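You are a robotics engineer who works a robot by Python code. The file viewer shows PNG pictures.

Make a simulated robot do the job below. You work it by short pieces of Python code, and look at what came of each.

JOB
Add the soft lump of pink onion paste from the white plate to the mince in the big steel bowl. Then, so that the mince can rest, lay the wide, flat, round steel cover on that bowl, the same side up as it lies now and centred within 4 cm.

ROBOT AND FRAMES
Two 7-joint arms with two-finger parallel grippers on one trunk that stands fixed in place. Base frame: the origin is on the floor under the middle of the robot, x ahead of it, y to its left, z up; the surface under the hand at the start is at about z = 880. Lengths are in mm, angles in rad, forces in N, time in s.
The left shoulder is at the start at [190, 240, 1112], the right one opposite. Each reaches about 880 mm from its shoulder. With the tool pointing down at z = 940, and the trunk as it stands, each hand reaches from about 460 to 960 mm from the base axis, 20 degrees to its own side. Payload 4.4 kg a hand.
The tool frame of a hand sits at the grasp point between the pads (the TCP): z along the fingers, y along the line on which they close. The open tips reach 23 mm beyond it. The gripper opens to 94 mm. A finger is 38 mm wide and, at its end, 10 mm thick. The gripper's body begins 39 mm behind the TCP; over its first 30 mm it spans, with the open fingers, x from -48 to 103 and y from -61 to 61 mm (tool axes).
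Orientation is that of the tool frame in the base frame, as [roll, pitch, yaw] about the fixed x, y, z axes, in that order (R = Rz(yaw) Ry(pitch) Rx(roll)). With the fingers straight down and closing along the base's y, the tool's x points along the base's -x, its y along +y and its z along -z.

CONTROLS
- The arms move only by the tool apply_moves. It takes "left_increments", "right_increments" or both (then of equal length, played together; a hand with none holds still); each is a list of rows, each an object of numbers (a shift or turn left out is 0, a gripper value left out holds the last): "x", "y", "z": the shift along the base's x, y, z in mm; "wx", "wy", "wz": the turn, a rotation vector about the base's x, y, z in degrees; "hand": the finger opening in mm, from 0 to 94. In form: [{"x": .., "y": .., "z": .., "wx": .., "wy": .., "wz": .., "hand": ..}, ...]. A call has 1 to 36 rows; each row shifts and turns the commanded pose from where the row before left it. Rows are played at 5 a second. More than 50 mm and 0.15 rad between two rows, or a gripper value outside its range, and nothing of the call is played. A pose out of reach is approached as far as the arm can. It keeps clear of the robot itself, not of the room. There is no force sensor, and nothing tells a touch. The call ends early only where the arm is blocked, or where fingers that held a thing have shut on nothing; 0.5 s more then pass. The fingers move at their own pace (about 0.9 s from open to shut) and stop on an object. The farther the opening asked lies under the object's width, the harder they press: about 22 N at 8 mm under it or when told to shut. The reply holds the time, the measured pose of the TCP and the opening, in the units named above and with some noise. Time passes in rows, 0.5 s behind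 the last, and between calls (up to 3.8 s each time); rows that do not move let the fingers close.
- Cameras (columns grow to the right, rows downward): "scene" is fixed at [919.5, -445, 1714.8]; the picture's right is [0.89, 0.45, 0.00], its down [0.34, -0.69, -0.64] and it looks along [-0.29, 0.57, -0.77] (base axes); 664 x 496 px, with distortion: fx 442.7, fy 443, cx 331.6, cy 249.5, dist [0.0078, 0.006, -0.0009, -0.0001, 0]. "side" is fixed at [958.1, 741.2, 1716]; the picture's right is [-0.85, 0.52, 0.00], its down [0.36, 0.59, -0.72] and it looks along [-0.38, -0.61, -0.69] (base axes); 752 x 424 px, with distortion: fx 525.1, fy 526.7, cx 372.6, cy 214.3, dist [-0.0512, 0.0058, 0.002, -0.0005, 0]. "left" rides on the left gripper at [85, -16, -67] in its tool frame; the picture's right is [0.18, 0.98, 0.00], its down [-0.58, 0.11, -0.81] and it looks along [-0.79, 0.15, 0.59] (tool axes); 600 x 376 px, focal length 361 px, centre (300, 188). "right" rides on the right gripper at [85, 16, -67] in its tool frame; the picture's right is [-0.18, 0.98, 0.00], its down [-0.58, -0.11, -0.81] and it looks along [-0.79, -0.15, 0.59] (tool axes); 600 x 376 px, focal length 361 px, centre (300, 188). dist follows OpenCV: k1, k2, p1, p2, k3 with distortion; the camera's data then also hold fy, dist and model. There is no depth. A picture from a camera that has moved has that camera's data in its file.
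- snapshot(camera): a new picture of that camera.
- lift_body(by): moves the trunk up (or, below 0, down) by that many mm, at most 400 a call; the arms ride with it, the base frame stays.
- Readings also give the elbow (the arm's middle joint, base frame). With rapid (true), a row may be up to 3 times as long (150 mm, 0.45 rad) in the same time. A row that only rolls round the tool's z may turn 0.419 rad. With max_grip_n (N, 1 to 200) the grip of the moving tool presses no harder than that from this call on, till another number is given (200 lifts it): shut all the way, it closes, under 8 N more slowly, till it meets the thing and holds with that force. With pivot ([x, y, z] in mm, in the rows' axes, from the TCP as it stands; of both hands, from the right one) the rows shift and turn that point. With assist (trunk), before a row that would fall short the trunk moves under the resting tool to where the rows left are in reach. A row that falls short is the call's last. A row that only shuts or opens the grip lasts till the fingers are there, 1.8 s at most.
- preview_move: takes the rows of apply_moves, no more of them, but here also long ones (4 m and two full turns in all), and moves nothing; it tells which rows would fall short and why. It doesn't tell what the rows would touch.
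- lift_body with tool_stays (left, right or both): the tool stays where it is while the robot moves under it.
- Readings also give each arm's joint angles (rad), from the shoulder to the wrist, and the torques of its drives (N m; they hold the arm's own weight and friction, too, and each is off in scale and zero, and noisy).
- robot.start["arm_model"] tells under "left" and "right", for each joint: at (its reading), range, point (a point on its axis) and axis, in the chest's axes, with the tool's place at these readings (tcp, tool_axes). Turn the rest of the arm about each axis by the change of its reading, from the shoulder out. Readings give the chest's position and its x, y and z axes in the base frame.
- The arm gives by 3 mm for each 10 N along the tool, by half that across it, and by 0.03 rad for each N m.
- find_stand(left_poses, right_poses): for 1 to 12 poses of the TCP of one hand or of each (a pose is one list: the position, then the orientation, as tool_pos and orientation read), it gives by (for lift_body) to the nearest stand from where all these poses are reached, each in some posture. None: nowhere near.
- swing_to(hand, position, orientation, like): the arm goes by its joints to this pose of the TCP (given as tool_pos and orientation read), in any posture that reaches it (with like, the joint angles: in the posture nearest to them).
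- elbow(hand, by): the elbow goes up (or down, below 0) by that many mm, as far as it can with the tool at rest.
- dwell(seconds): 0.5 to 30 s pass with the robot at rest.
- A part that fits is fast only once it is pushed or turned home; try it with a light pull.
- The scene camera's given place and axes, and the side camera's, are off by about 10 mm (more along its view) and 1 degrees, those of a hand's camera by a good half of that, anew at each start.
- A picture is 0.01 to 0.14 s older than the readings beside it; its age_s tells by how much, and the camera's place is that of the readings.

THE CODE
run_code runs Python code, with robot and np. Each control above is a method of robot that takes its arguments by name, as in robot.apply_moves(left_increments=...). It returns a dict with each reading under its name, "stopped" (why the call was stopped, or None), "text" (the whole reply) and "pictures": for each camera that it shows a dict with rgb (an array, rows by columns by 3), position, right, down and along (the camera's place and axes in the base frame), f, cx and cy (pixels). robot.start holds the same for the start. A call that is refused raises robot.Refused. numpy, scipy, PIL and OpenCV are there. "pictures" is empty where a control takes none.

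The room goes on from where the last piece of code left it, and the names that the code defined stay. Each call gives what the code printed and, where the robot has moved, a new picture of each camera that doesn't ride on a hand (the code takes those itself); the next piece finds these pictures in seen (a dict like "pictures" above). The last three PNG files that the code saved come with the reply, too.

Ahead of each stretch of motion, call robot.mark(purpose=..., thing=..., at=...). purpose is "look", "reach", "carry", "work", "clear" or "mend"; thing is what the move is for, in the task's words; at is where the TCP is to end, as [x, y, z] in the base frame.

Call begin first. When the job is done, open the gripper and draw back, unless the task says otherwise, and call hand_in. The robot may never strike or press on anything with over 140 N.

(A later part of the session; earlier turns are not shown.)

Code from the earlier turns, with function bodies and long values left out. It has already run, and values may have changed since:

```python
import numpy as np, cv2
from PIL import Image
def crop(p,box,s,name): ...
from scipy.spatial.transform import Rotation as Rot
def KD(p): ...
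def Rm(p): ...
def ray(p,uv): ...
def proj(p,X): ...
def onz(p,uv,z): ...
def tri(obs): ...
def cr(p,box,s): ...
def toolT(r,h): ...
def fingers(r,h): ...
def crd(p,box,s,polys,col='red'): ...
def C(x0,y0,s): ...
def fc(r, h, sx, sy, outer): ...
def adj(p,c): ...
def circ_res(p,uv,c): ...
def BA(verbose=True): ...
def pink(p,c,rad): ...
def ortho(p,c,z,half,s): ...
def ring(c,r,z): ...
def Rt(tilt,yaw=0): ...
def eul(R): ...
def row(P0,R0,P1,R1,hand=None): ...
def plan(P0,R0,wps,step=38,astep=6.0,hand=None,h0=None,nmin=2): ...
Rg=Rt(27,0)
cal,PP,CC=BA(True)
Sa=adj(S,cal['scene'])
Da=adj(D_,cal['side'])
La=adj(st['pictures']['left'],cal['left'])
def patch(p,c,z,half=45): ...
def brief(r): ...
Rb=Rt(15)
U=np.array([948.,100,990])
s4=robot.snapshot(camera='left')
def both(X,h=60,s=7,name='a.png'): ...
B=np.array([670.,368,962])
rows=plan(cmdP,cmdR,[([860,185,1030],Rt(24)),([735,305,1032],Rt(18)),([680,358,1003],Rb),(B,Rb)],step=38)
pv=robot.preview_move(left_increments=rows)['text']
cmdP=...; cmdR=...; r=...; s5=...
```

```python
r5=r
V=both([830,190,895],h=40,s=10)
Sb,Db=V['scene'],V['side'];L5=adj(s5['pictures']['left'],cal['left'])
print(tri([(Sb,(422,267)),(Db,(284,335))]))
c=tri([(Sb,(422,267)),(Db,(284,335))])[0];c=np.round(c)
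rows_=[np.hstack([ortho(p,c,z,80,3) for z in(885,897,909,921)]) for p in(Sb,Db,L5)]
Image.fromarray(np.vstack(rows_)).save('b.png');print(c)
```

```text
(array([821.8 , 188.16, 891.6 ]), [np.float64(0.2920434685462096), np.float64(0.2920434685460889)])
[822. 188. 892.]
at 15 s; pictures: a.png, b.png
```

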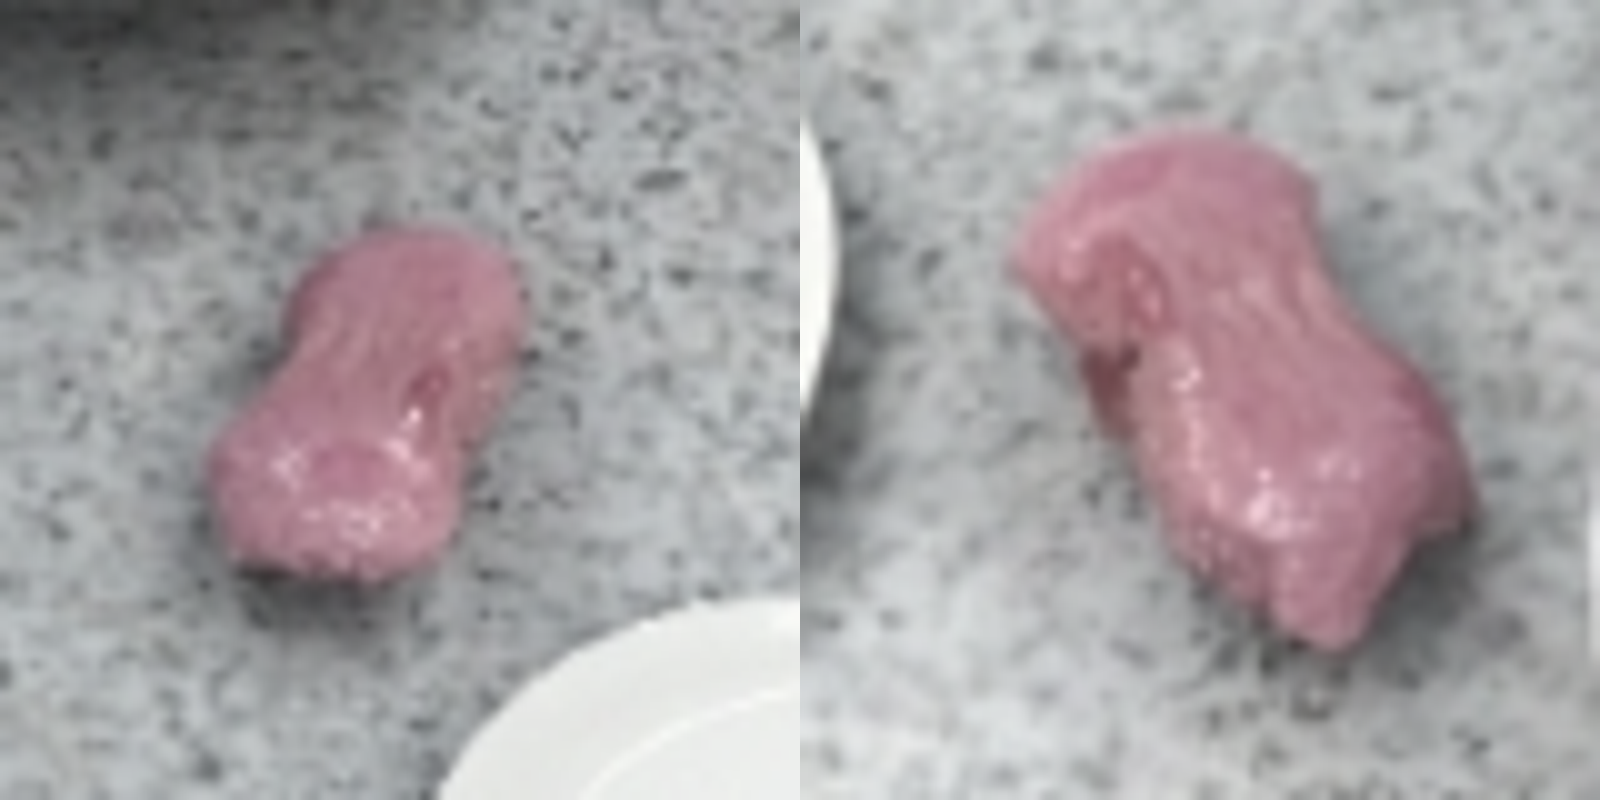

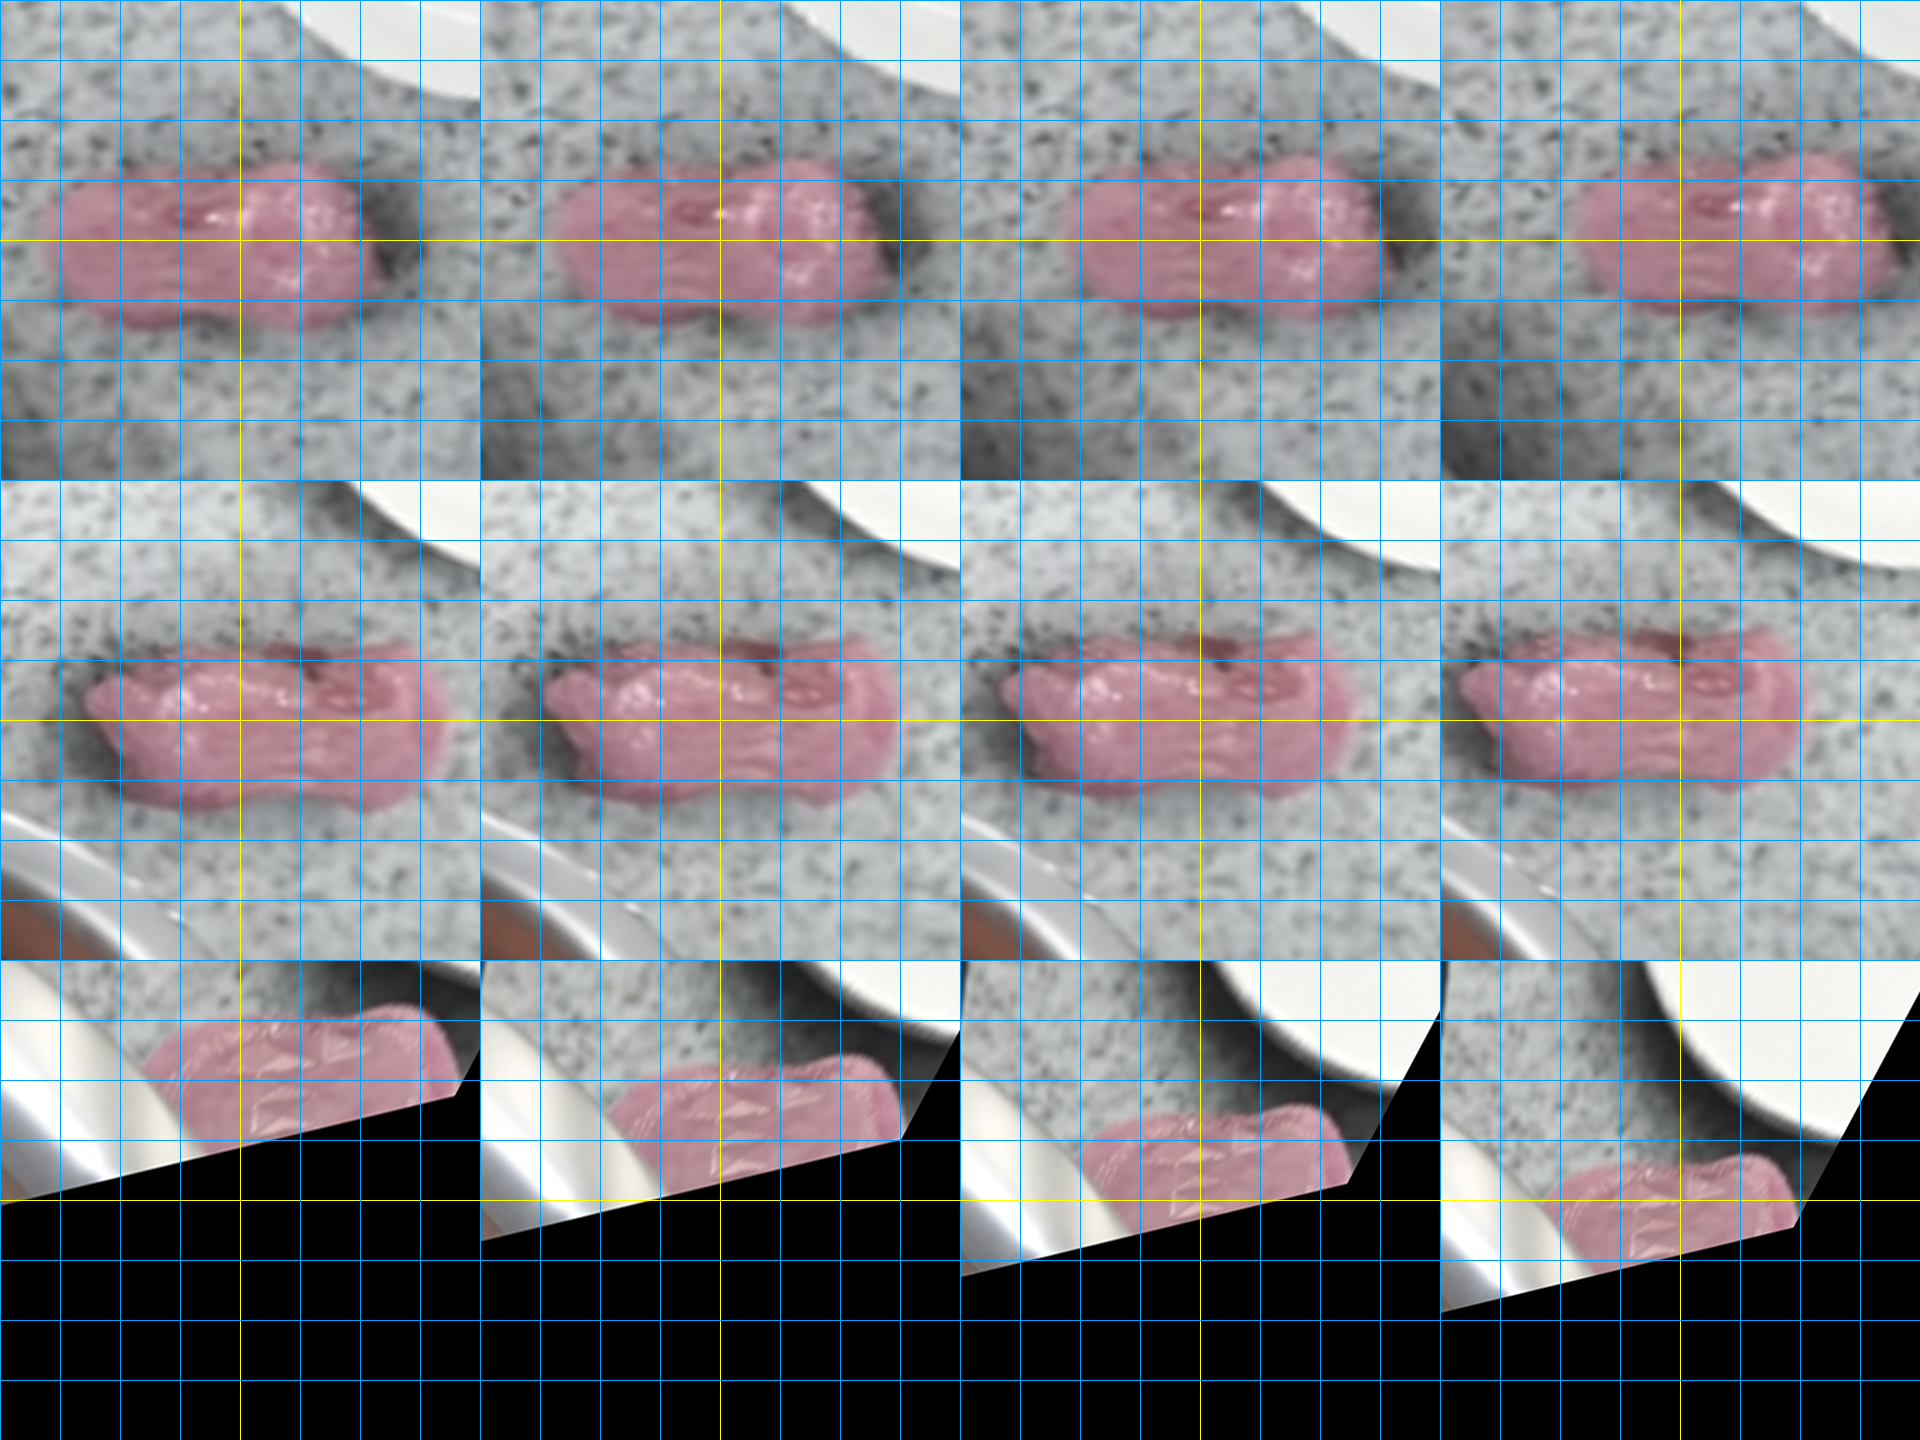

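```python
cmdP,cmdR,_=toolT(r5,'left')
G2=np.array([822.,185.5,906]);R2=Rt(0,90)
from scipy.spatial.transform import Slerp
sl=Slerp([0,1],Rot.from_matrix([cmdR,R2]))
rows=plan(cmdP,cmdR,[([812,200,1010],sl(.72).as_matrix()),([822,185.5,955],R2),(G2,R2)],step=24,astep=8.0)
for i,q in enumerate(rows): q['hand']=float(min(80,26+(i+1)*13.5))
B2=np.array([668.,366,957])
rows2=plan(G2,R2,[([818,190,975],R2),([780,234,1024],R2),([705,322,1024],R2),([672,361,992],R2),(B2,R2)],step=42)
pv=robot.preview_move(left_increments=rows+rows2)['text'];print(len(rows),len(rows2),pv)
if 'every row' in pv:
    robot.mark(purpose='mend',thing='soft lump of pink onion paste',at=G2.tolist())
    r=robot.apply_moves(left_increments=rows,max_grip_n=8);brief(r);cmdP,cmdR=G2.copy(),R2.copy()
    s6=robot.snapshot(camera='left');cr(s6['pictures']['left'],(0,0,600,376),2).save('left.png')
    _=both([822,186,915])
```

```text
17 12 every row is in reach
{'stopped': None, 'time_s': 19.7, 'left_tool_pos': [823.3, 185.6, 907.6], 'left_orientation': [-3.141, -0.001, -1.572], 'left_grip_width': 80.0, 'left_joint angles': [1.705, 0.846, -1.077, 1.19, -1.735, 1.59, -0.874], 'left_joint torques': [27.99, 10.02, 10.81, 1.79, 0.04, 0.15, 0.13], 'left_elbow': [538.4, 385.7, 1066.0]}
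at 20 s; pictures: scene, side, left.png, a.png
```

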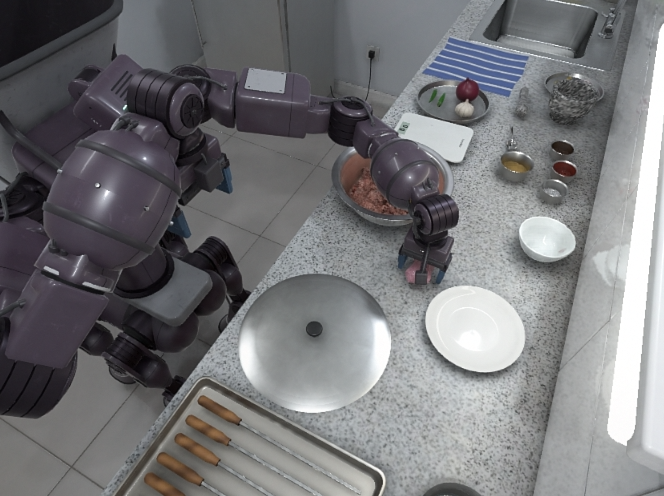

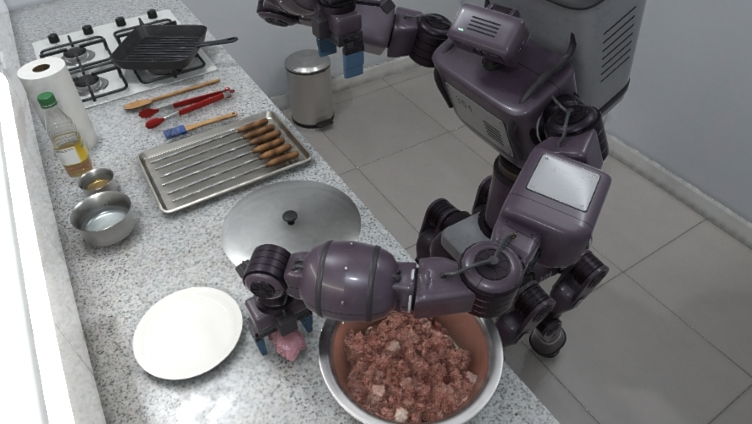

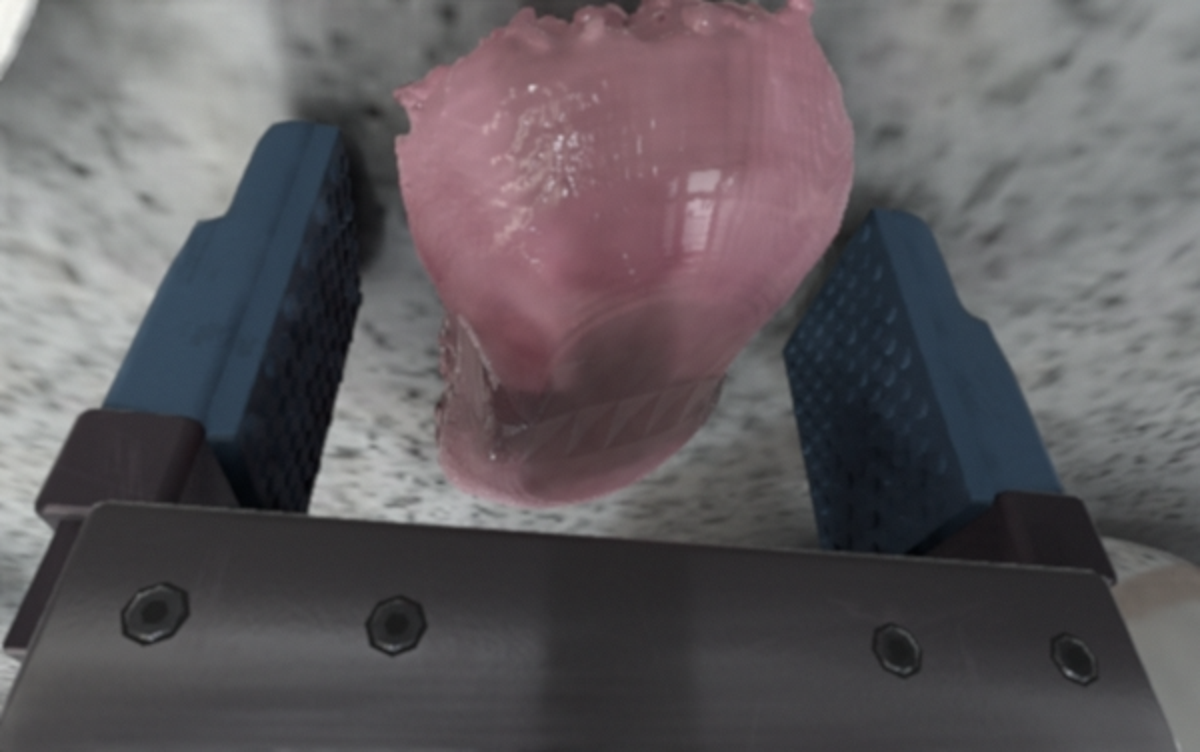

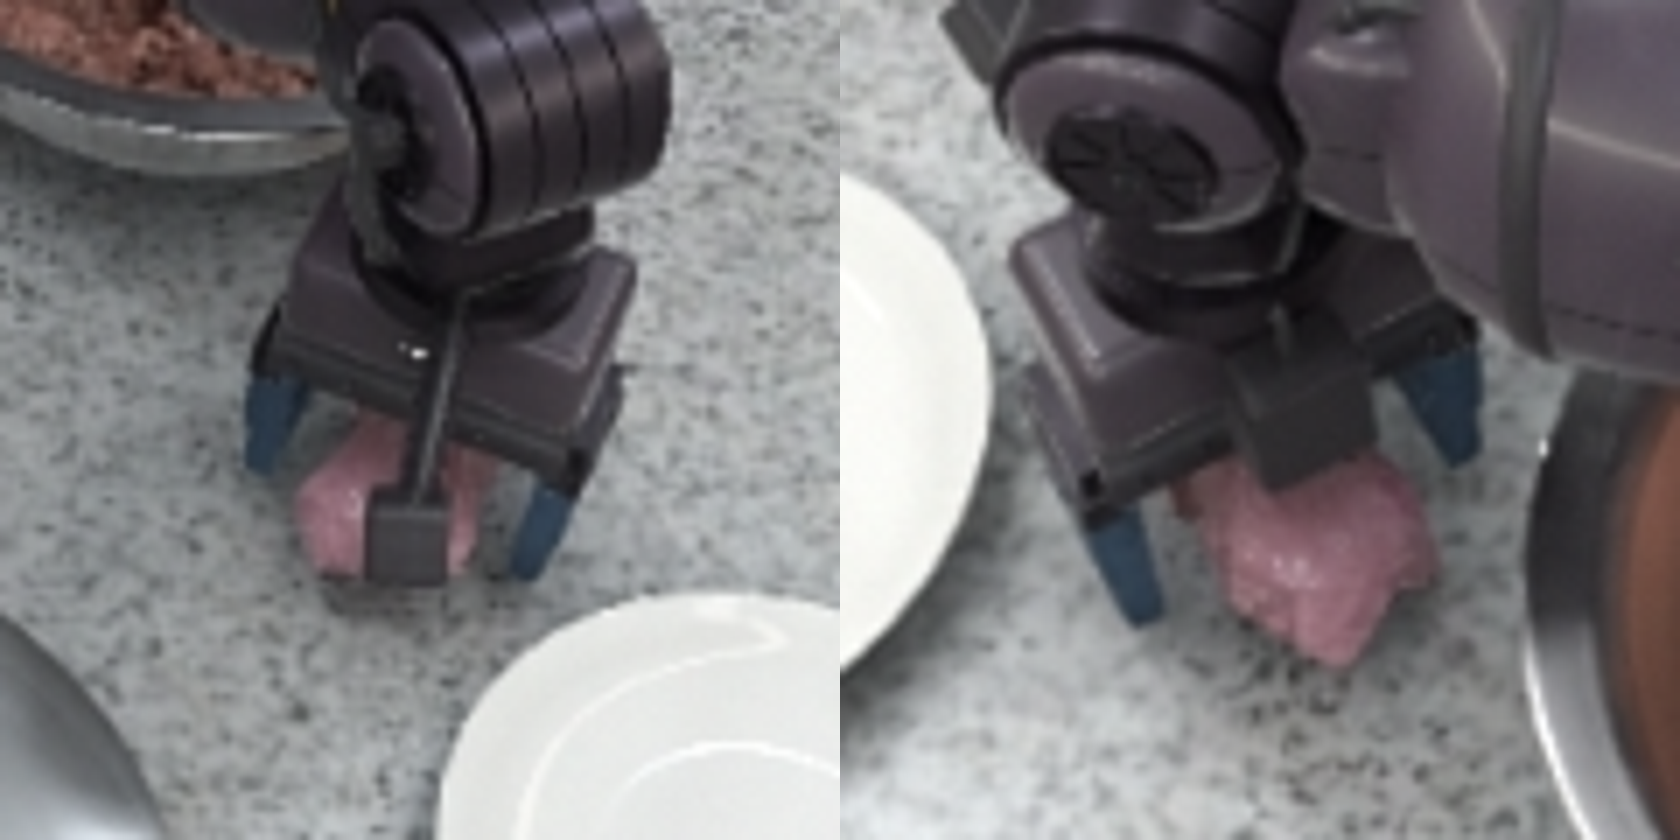

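```python
r=robot.apply_moves(left_increments=[{'hand':0}],max_grip_n=8);brief(r)
s7=robot.snapshot(camera='left');cr(s7['pictures']['left'],(0,0,600,376),2).save('left.png')
_=both([822,186,915])
```

```text
{'stopped': None, 'time_s': 25.1, 'left_tool_pos': [822.8, 185.3, 907.9], 'left_orientation': [3.139, -0.007, -1.571], 'left_grip_width': 29.6, 'left_joint angles': [1.705, 0.846, -1.075, 1.187, -1.73, 1.59, -0.878], 'left_joint torques': [27.04, 9.98, 10.46, 2.21, -0.04, 0.1, 0.16], 'left_elbow': [538.4, 385.7, 1066.0]}
at 25 s; pictures: scene, side, left.png, a.png
```

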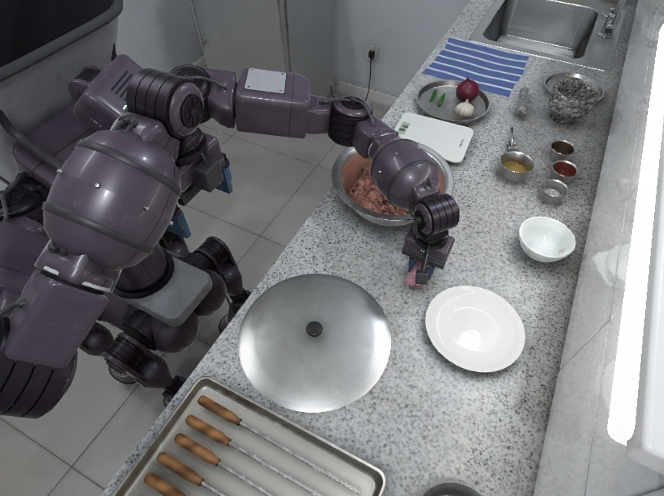

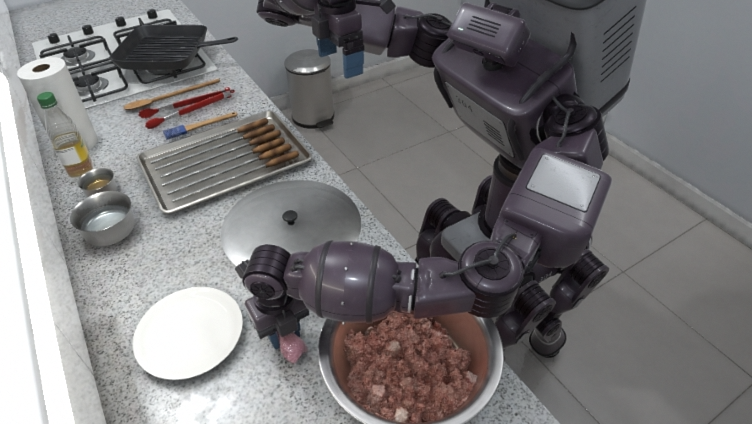

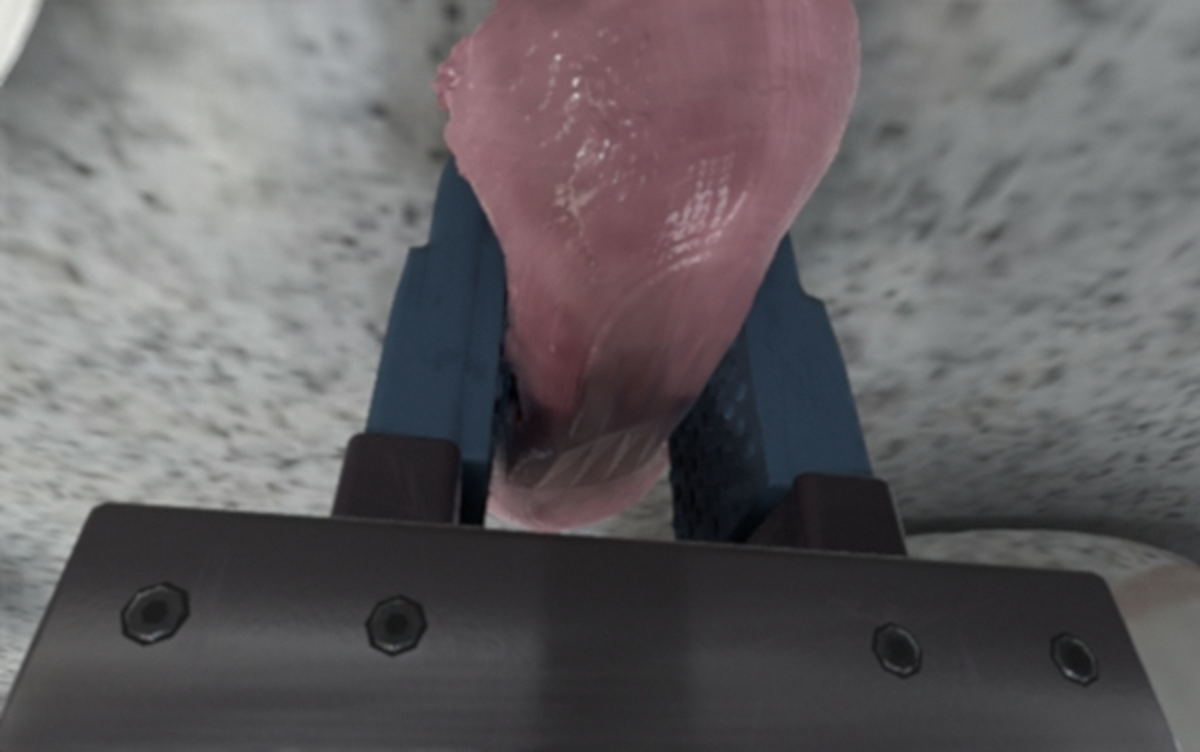

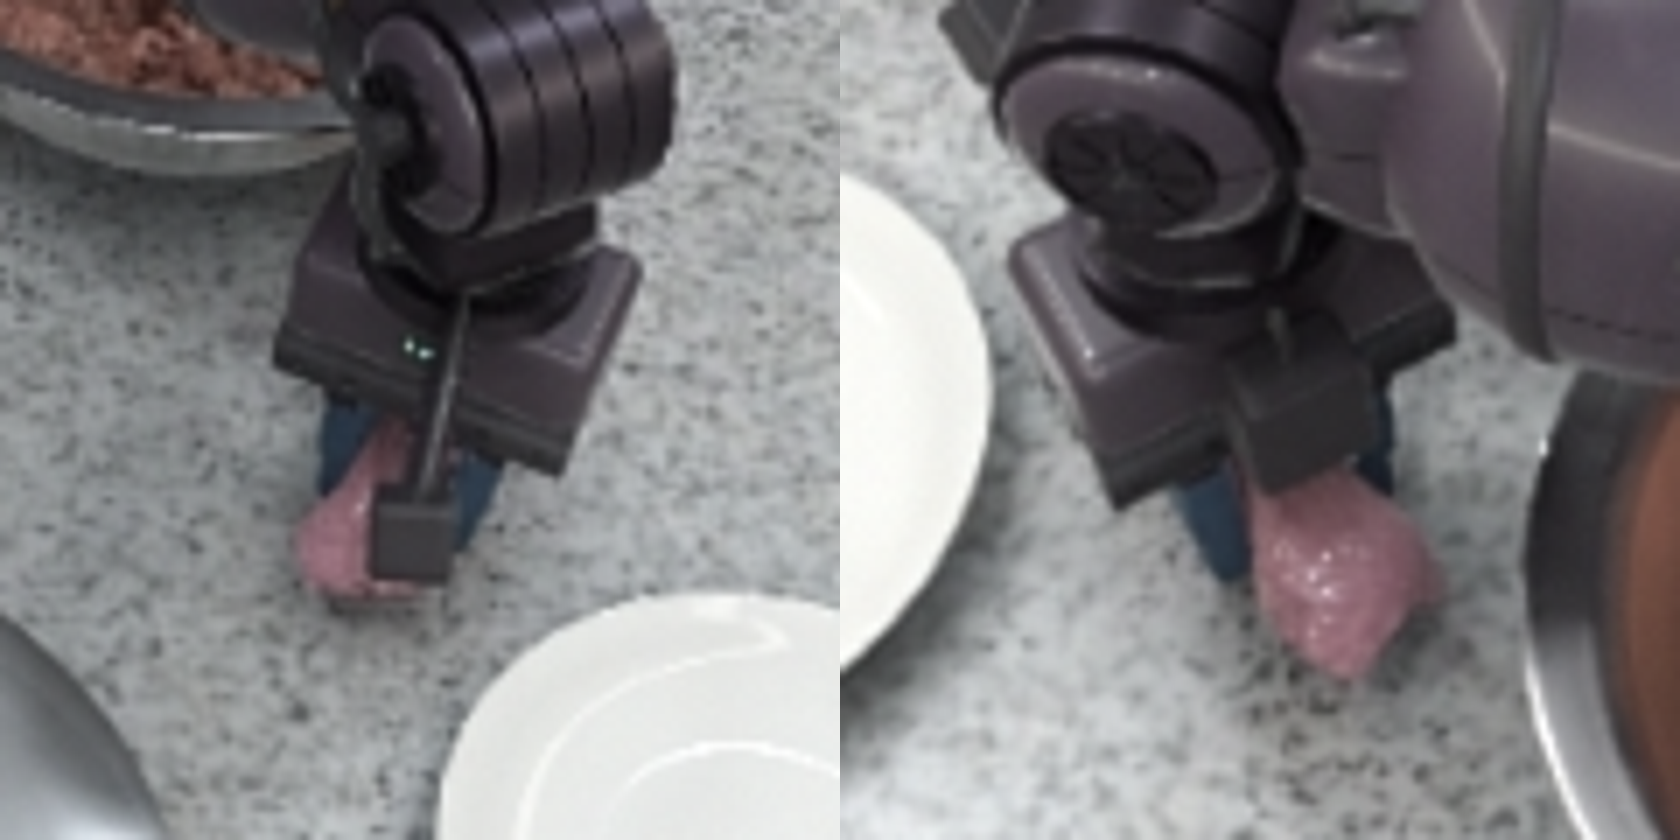

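```python
B2=np.array([664.,368,955])
rows2=plan(G2,R2,[([818,190,975],R2),([780,234,1024],R2),([703,324,1024],R2),([669,362,992],R2),(B2,R2)],step=42)
robot.mark(purpose='carry',thing='soft lump of pink onion paste',at=B2.tolist())
r=robot.apply_moves(left_increments=rows2);brief(r);cmdP=B2.copy()
s8=robot.snapshot(camera='left');cr(s8['pictures']['left'],(0,0,600,376),2).save('left.png')
_=both([666,364,960],h=84,s=5)
```

```text
{'stopped': None, 'time_s': 28.0, 'left_tool_pos': [664.7, 367.4, 955.2], 'left_orientation': [-3.141, 0.0, -1.573], 'left_grip_width': 21.6, 'left_joint angles': [1.447, 1.501, -0.948, 1.829, -1.532, 1.529, -0.876], 'left_joint torques': [17.89, 13.57, 12.2, -0.14, -0.08, 0.23, 0.16], 'left_elbow': [379.9, 561.9, 1130.7]}
at 28 s; pictures: scene, side, left.png, a.png
```

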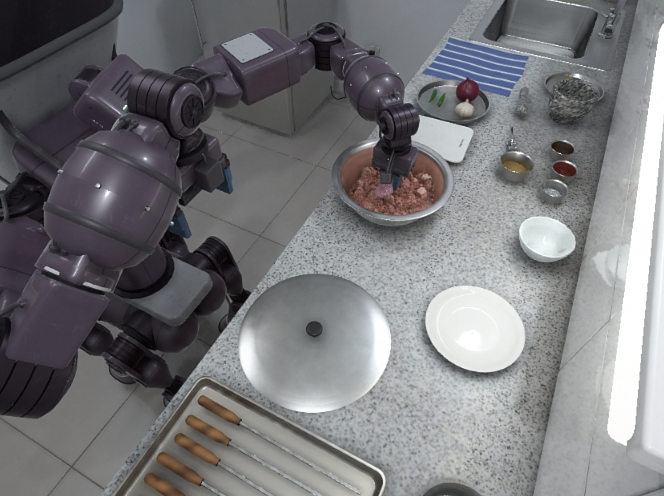

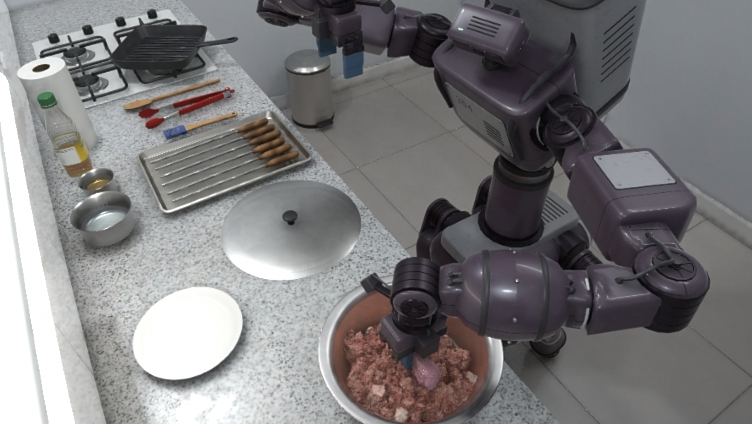

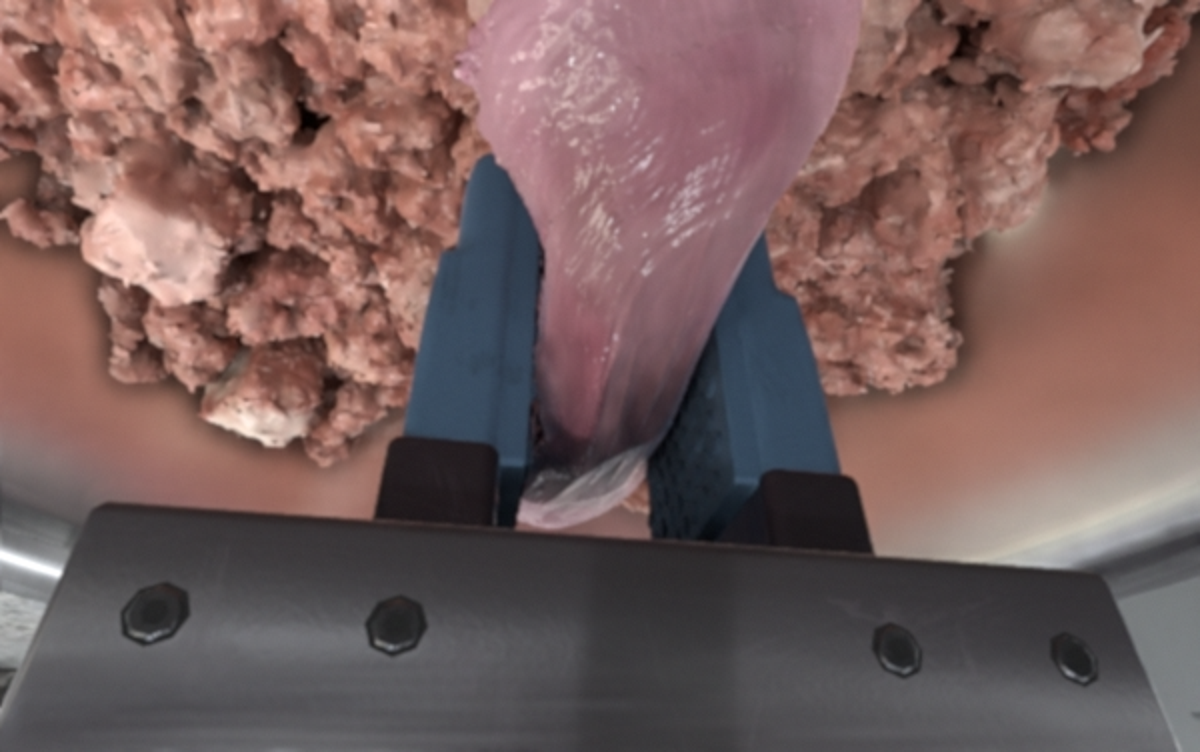

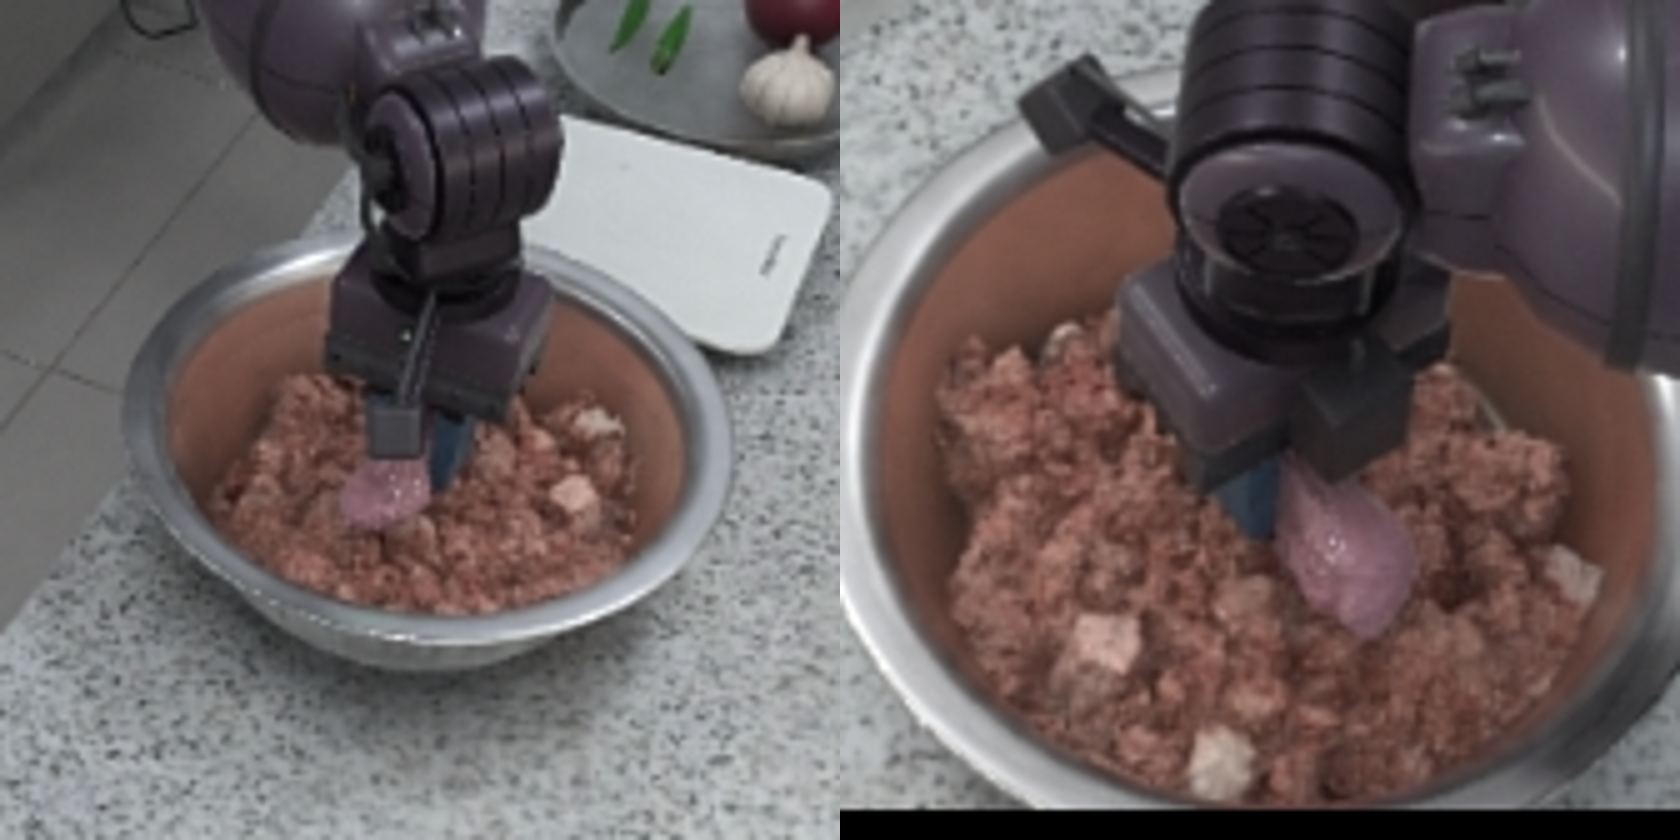

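```python
robot.mark(purpose='clear',thing='soft lump of pink onion paste',at=B2.tolist())
r=robot.apply_moves(left_increments=[{'hand':76}]);brief(r)
s9=robot.snapshot(camera='left');cr(s9['pictures']['left'],(0,0,600,376),2).save('left.png')
_=both([666,364,960],h=84,s=5)
```

```text
{'stopped': None, 'time_s': 28.9, 'left_tool_pos': [664.5, 367.2, 955.4], 'left_orientation': [3.141, 0.002, -1.573], 'left_grip_width': 75.9, 'left_joint angles': [1.447, 1.501, -0.948, 1.829, -1.534, 1.531, -0.876], 'left_joint torques': [17.88, 13.98, 11.84, 0.12, 0.01, 0.14, 0.13], 'left_elbow': [379.9, 561.9, 1130.7]}
at 29 s; pictures: scene, side, left.png, a.png
```

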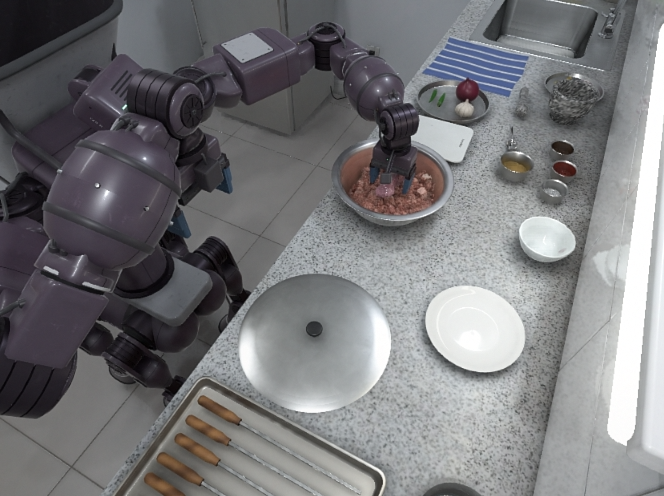

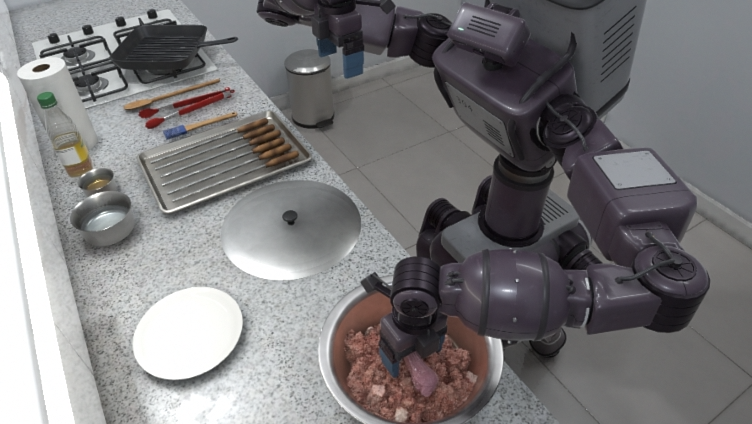

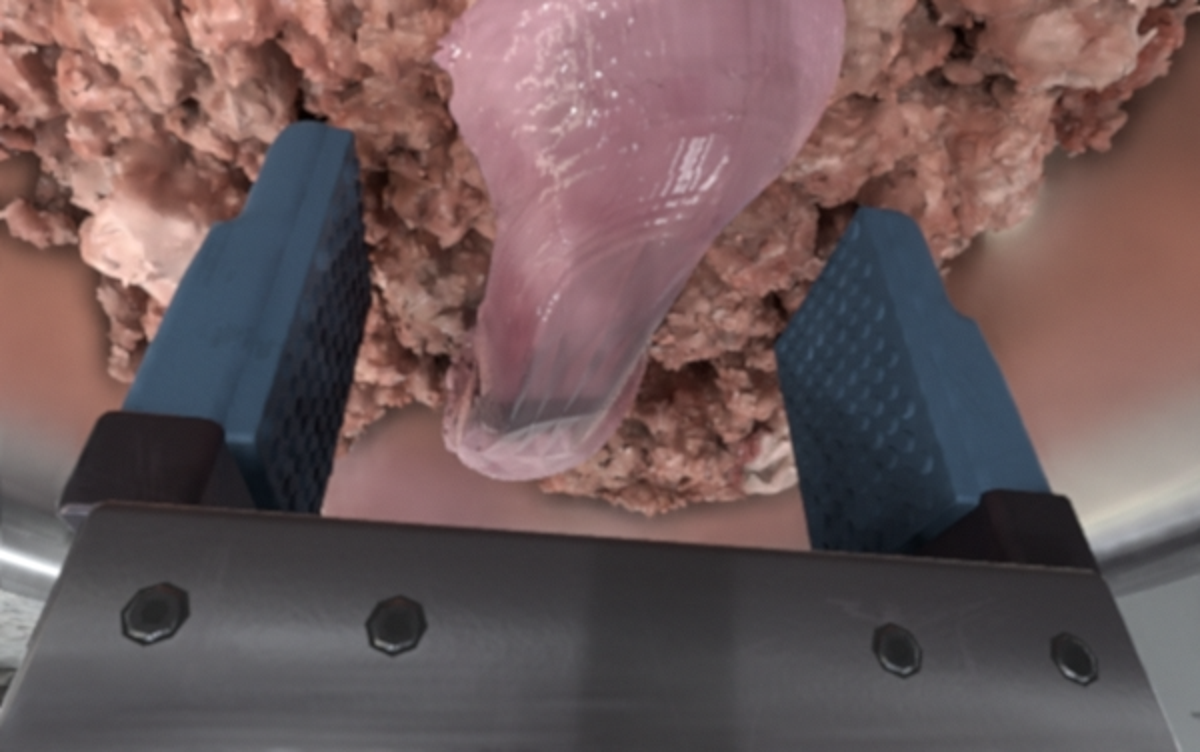

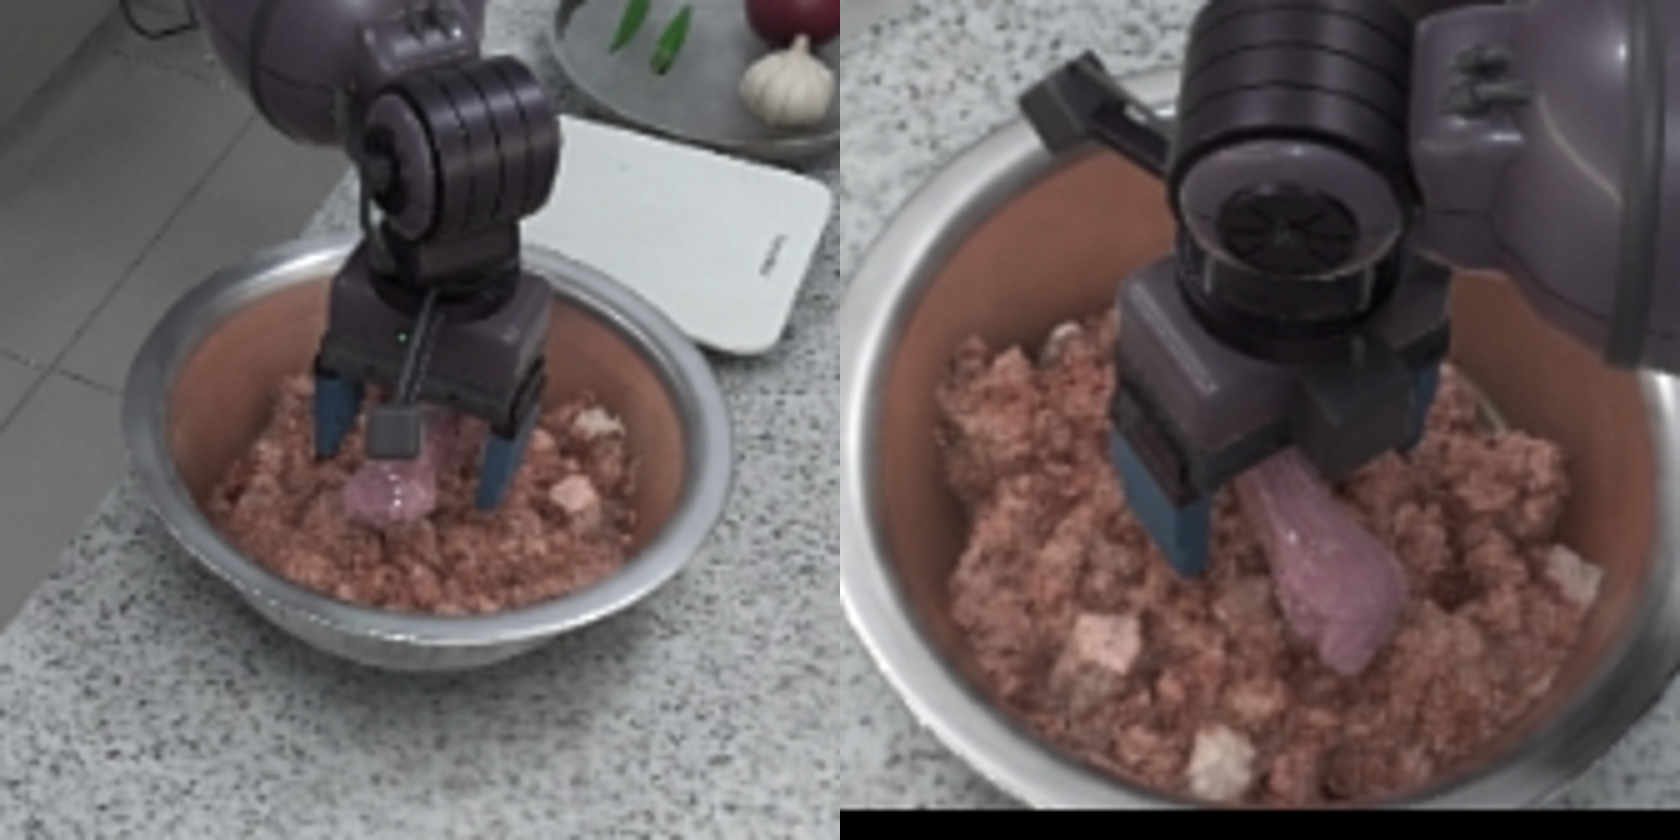

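```python
K=np.array([684.3,-72.4,917.5]);Kp=K+[0,0,45]
rows=plan(cmdP,R2,[([664,362,1000],R2),([667,300,1028],R2),([673,180,1026],R2),([682,-35,995],R2),(Kp,R2)],step=42)
for i,q in enumerate(rows):
    if i>=6:q['hand']=62.
pv=robot.preview_move(left_increments=rows+plan(Kp,R2,[(K,R2)],step=18))['text'];print(len(rows),pv)
if 'every row' in pv:
    robot.mark(purpose='reach',thing='wide, flat, round steel cover',at=K.tolist())
    r=robot.apply_moves(left_increments=rows);brief(r);cmdP=Kp.copy();r10=r
    s10=robot.snapshot(camera='left');L10=adj(s10['pictures']['left'],cal['left'])
    crd(L10,(0,0,600,376),3,[ring(K,16.5,912),ring(K,7.5,891),ring(CC['bowl'],CC['bowl'][3],CC['bowl'][2])]).save('left.png')
    V=both([666,364,960],h=84,s=5)
```

```text
15 every row is in reach
{'stopped': None, 'time_s': 32.5, 'left_tool_pos': [683.4, -72.1, 962.7], 'left_orientation': [3.141, -0.005, -1.57], 'left_grip_width': 61.4, 'left_joint angles': [1.871, 0.524, -1.127, 1.463, -1.695, 1.693, -0.25], 'left_joint torques': [26.71, 7.04, 11.94, 1.93, -0.03, 0.1, 0.15], 'left_elbow': [567.4, 254.8, 1086.4]}
at 33 s; pictures: scene, side, left.png, a.png
```

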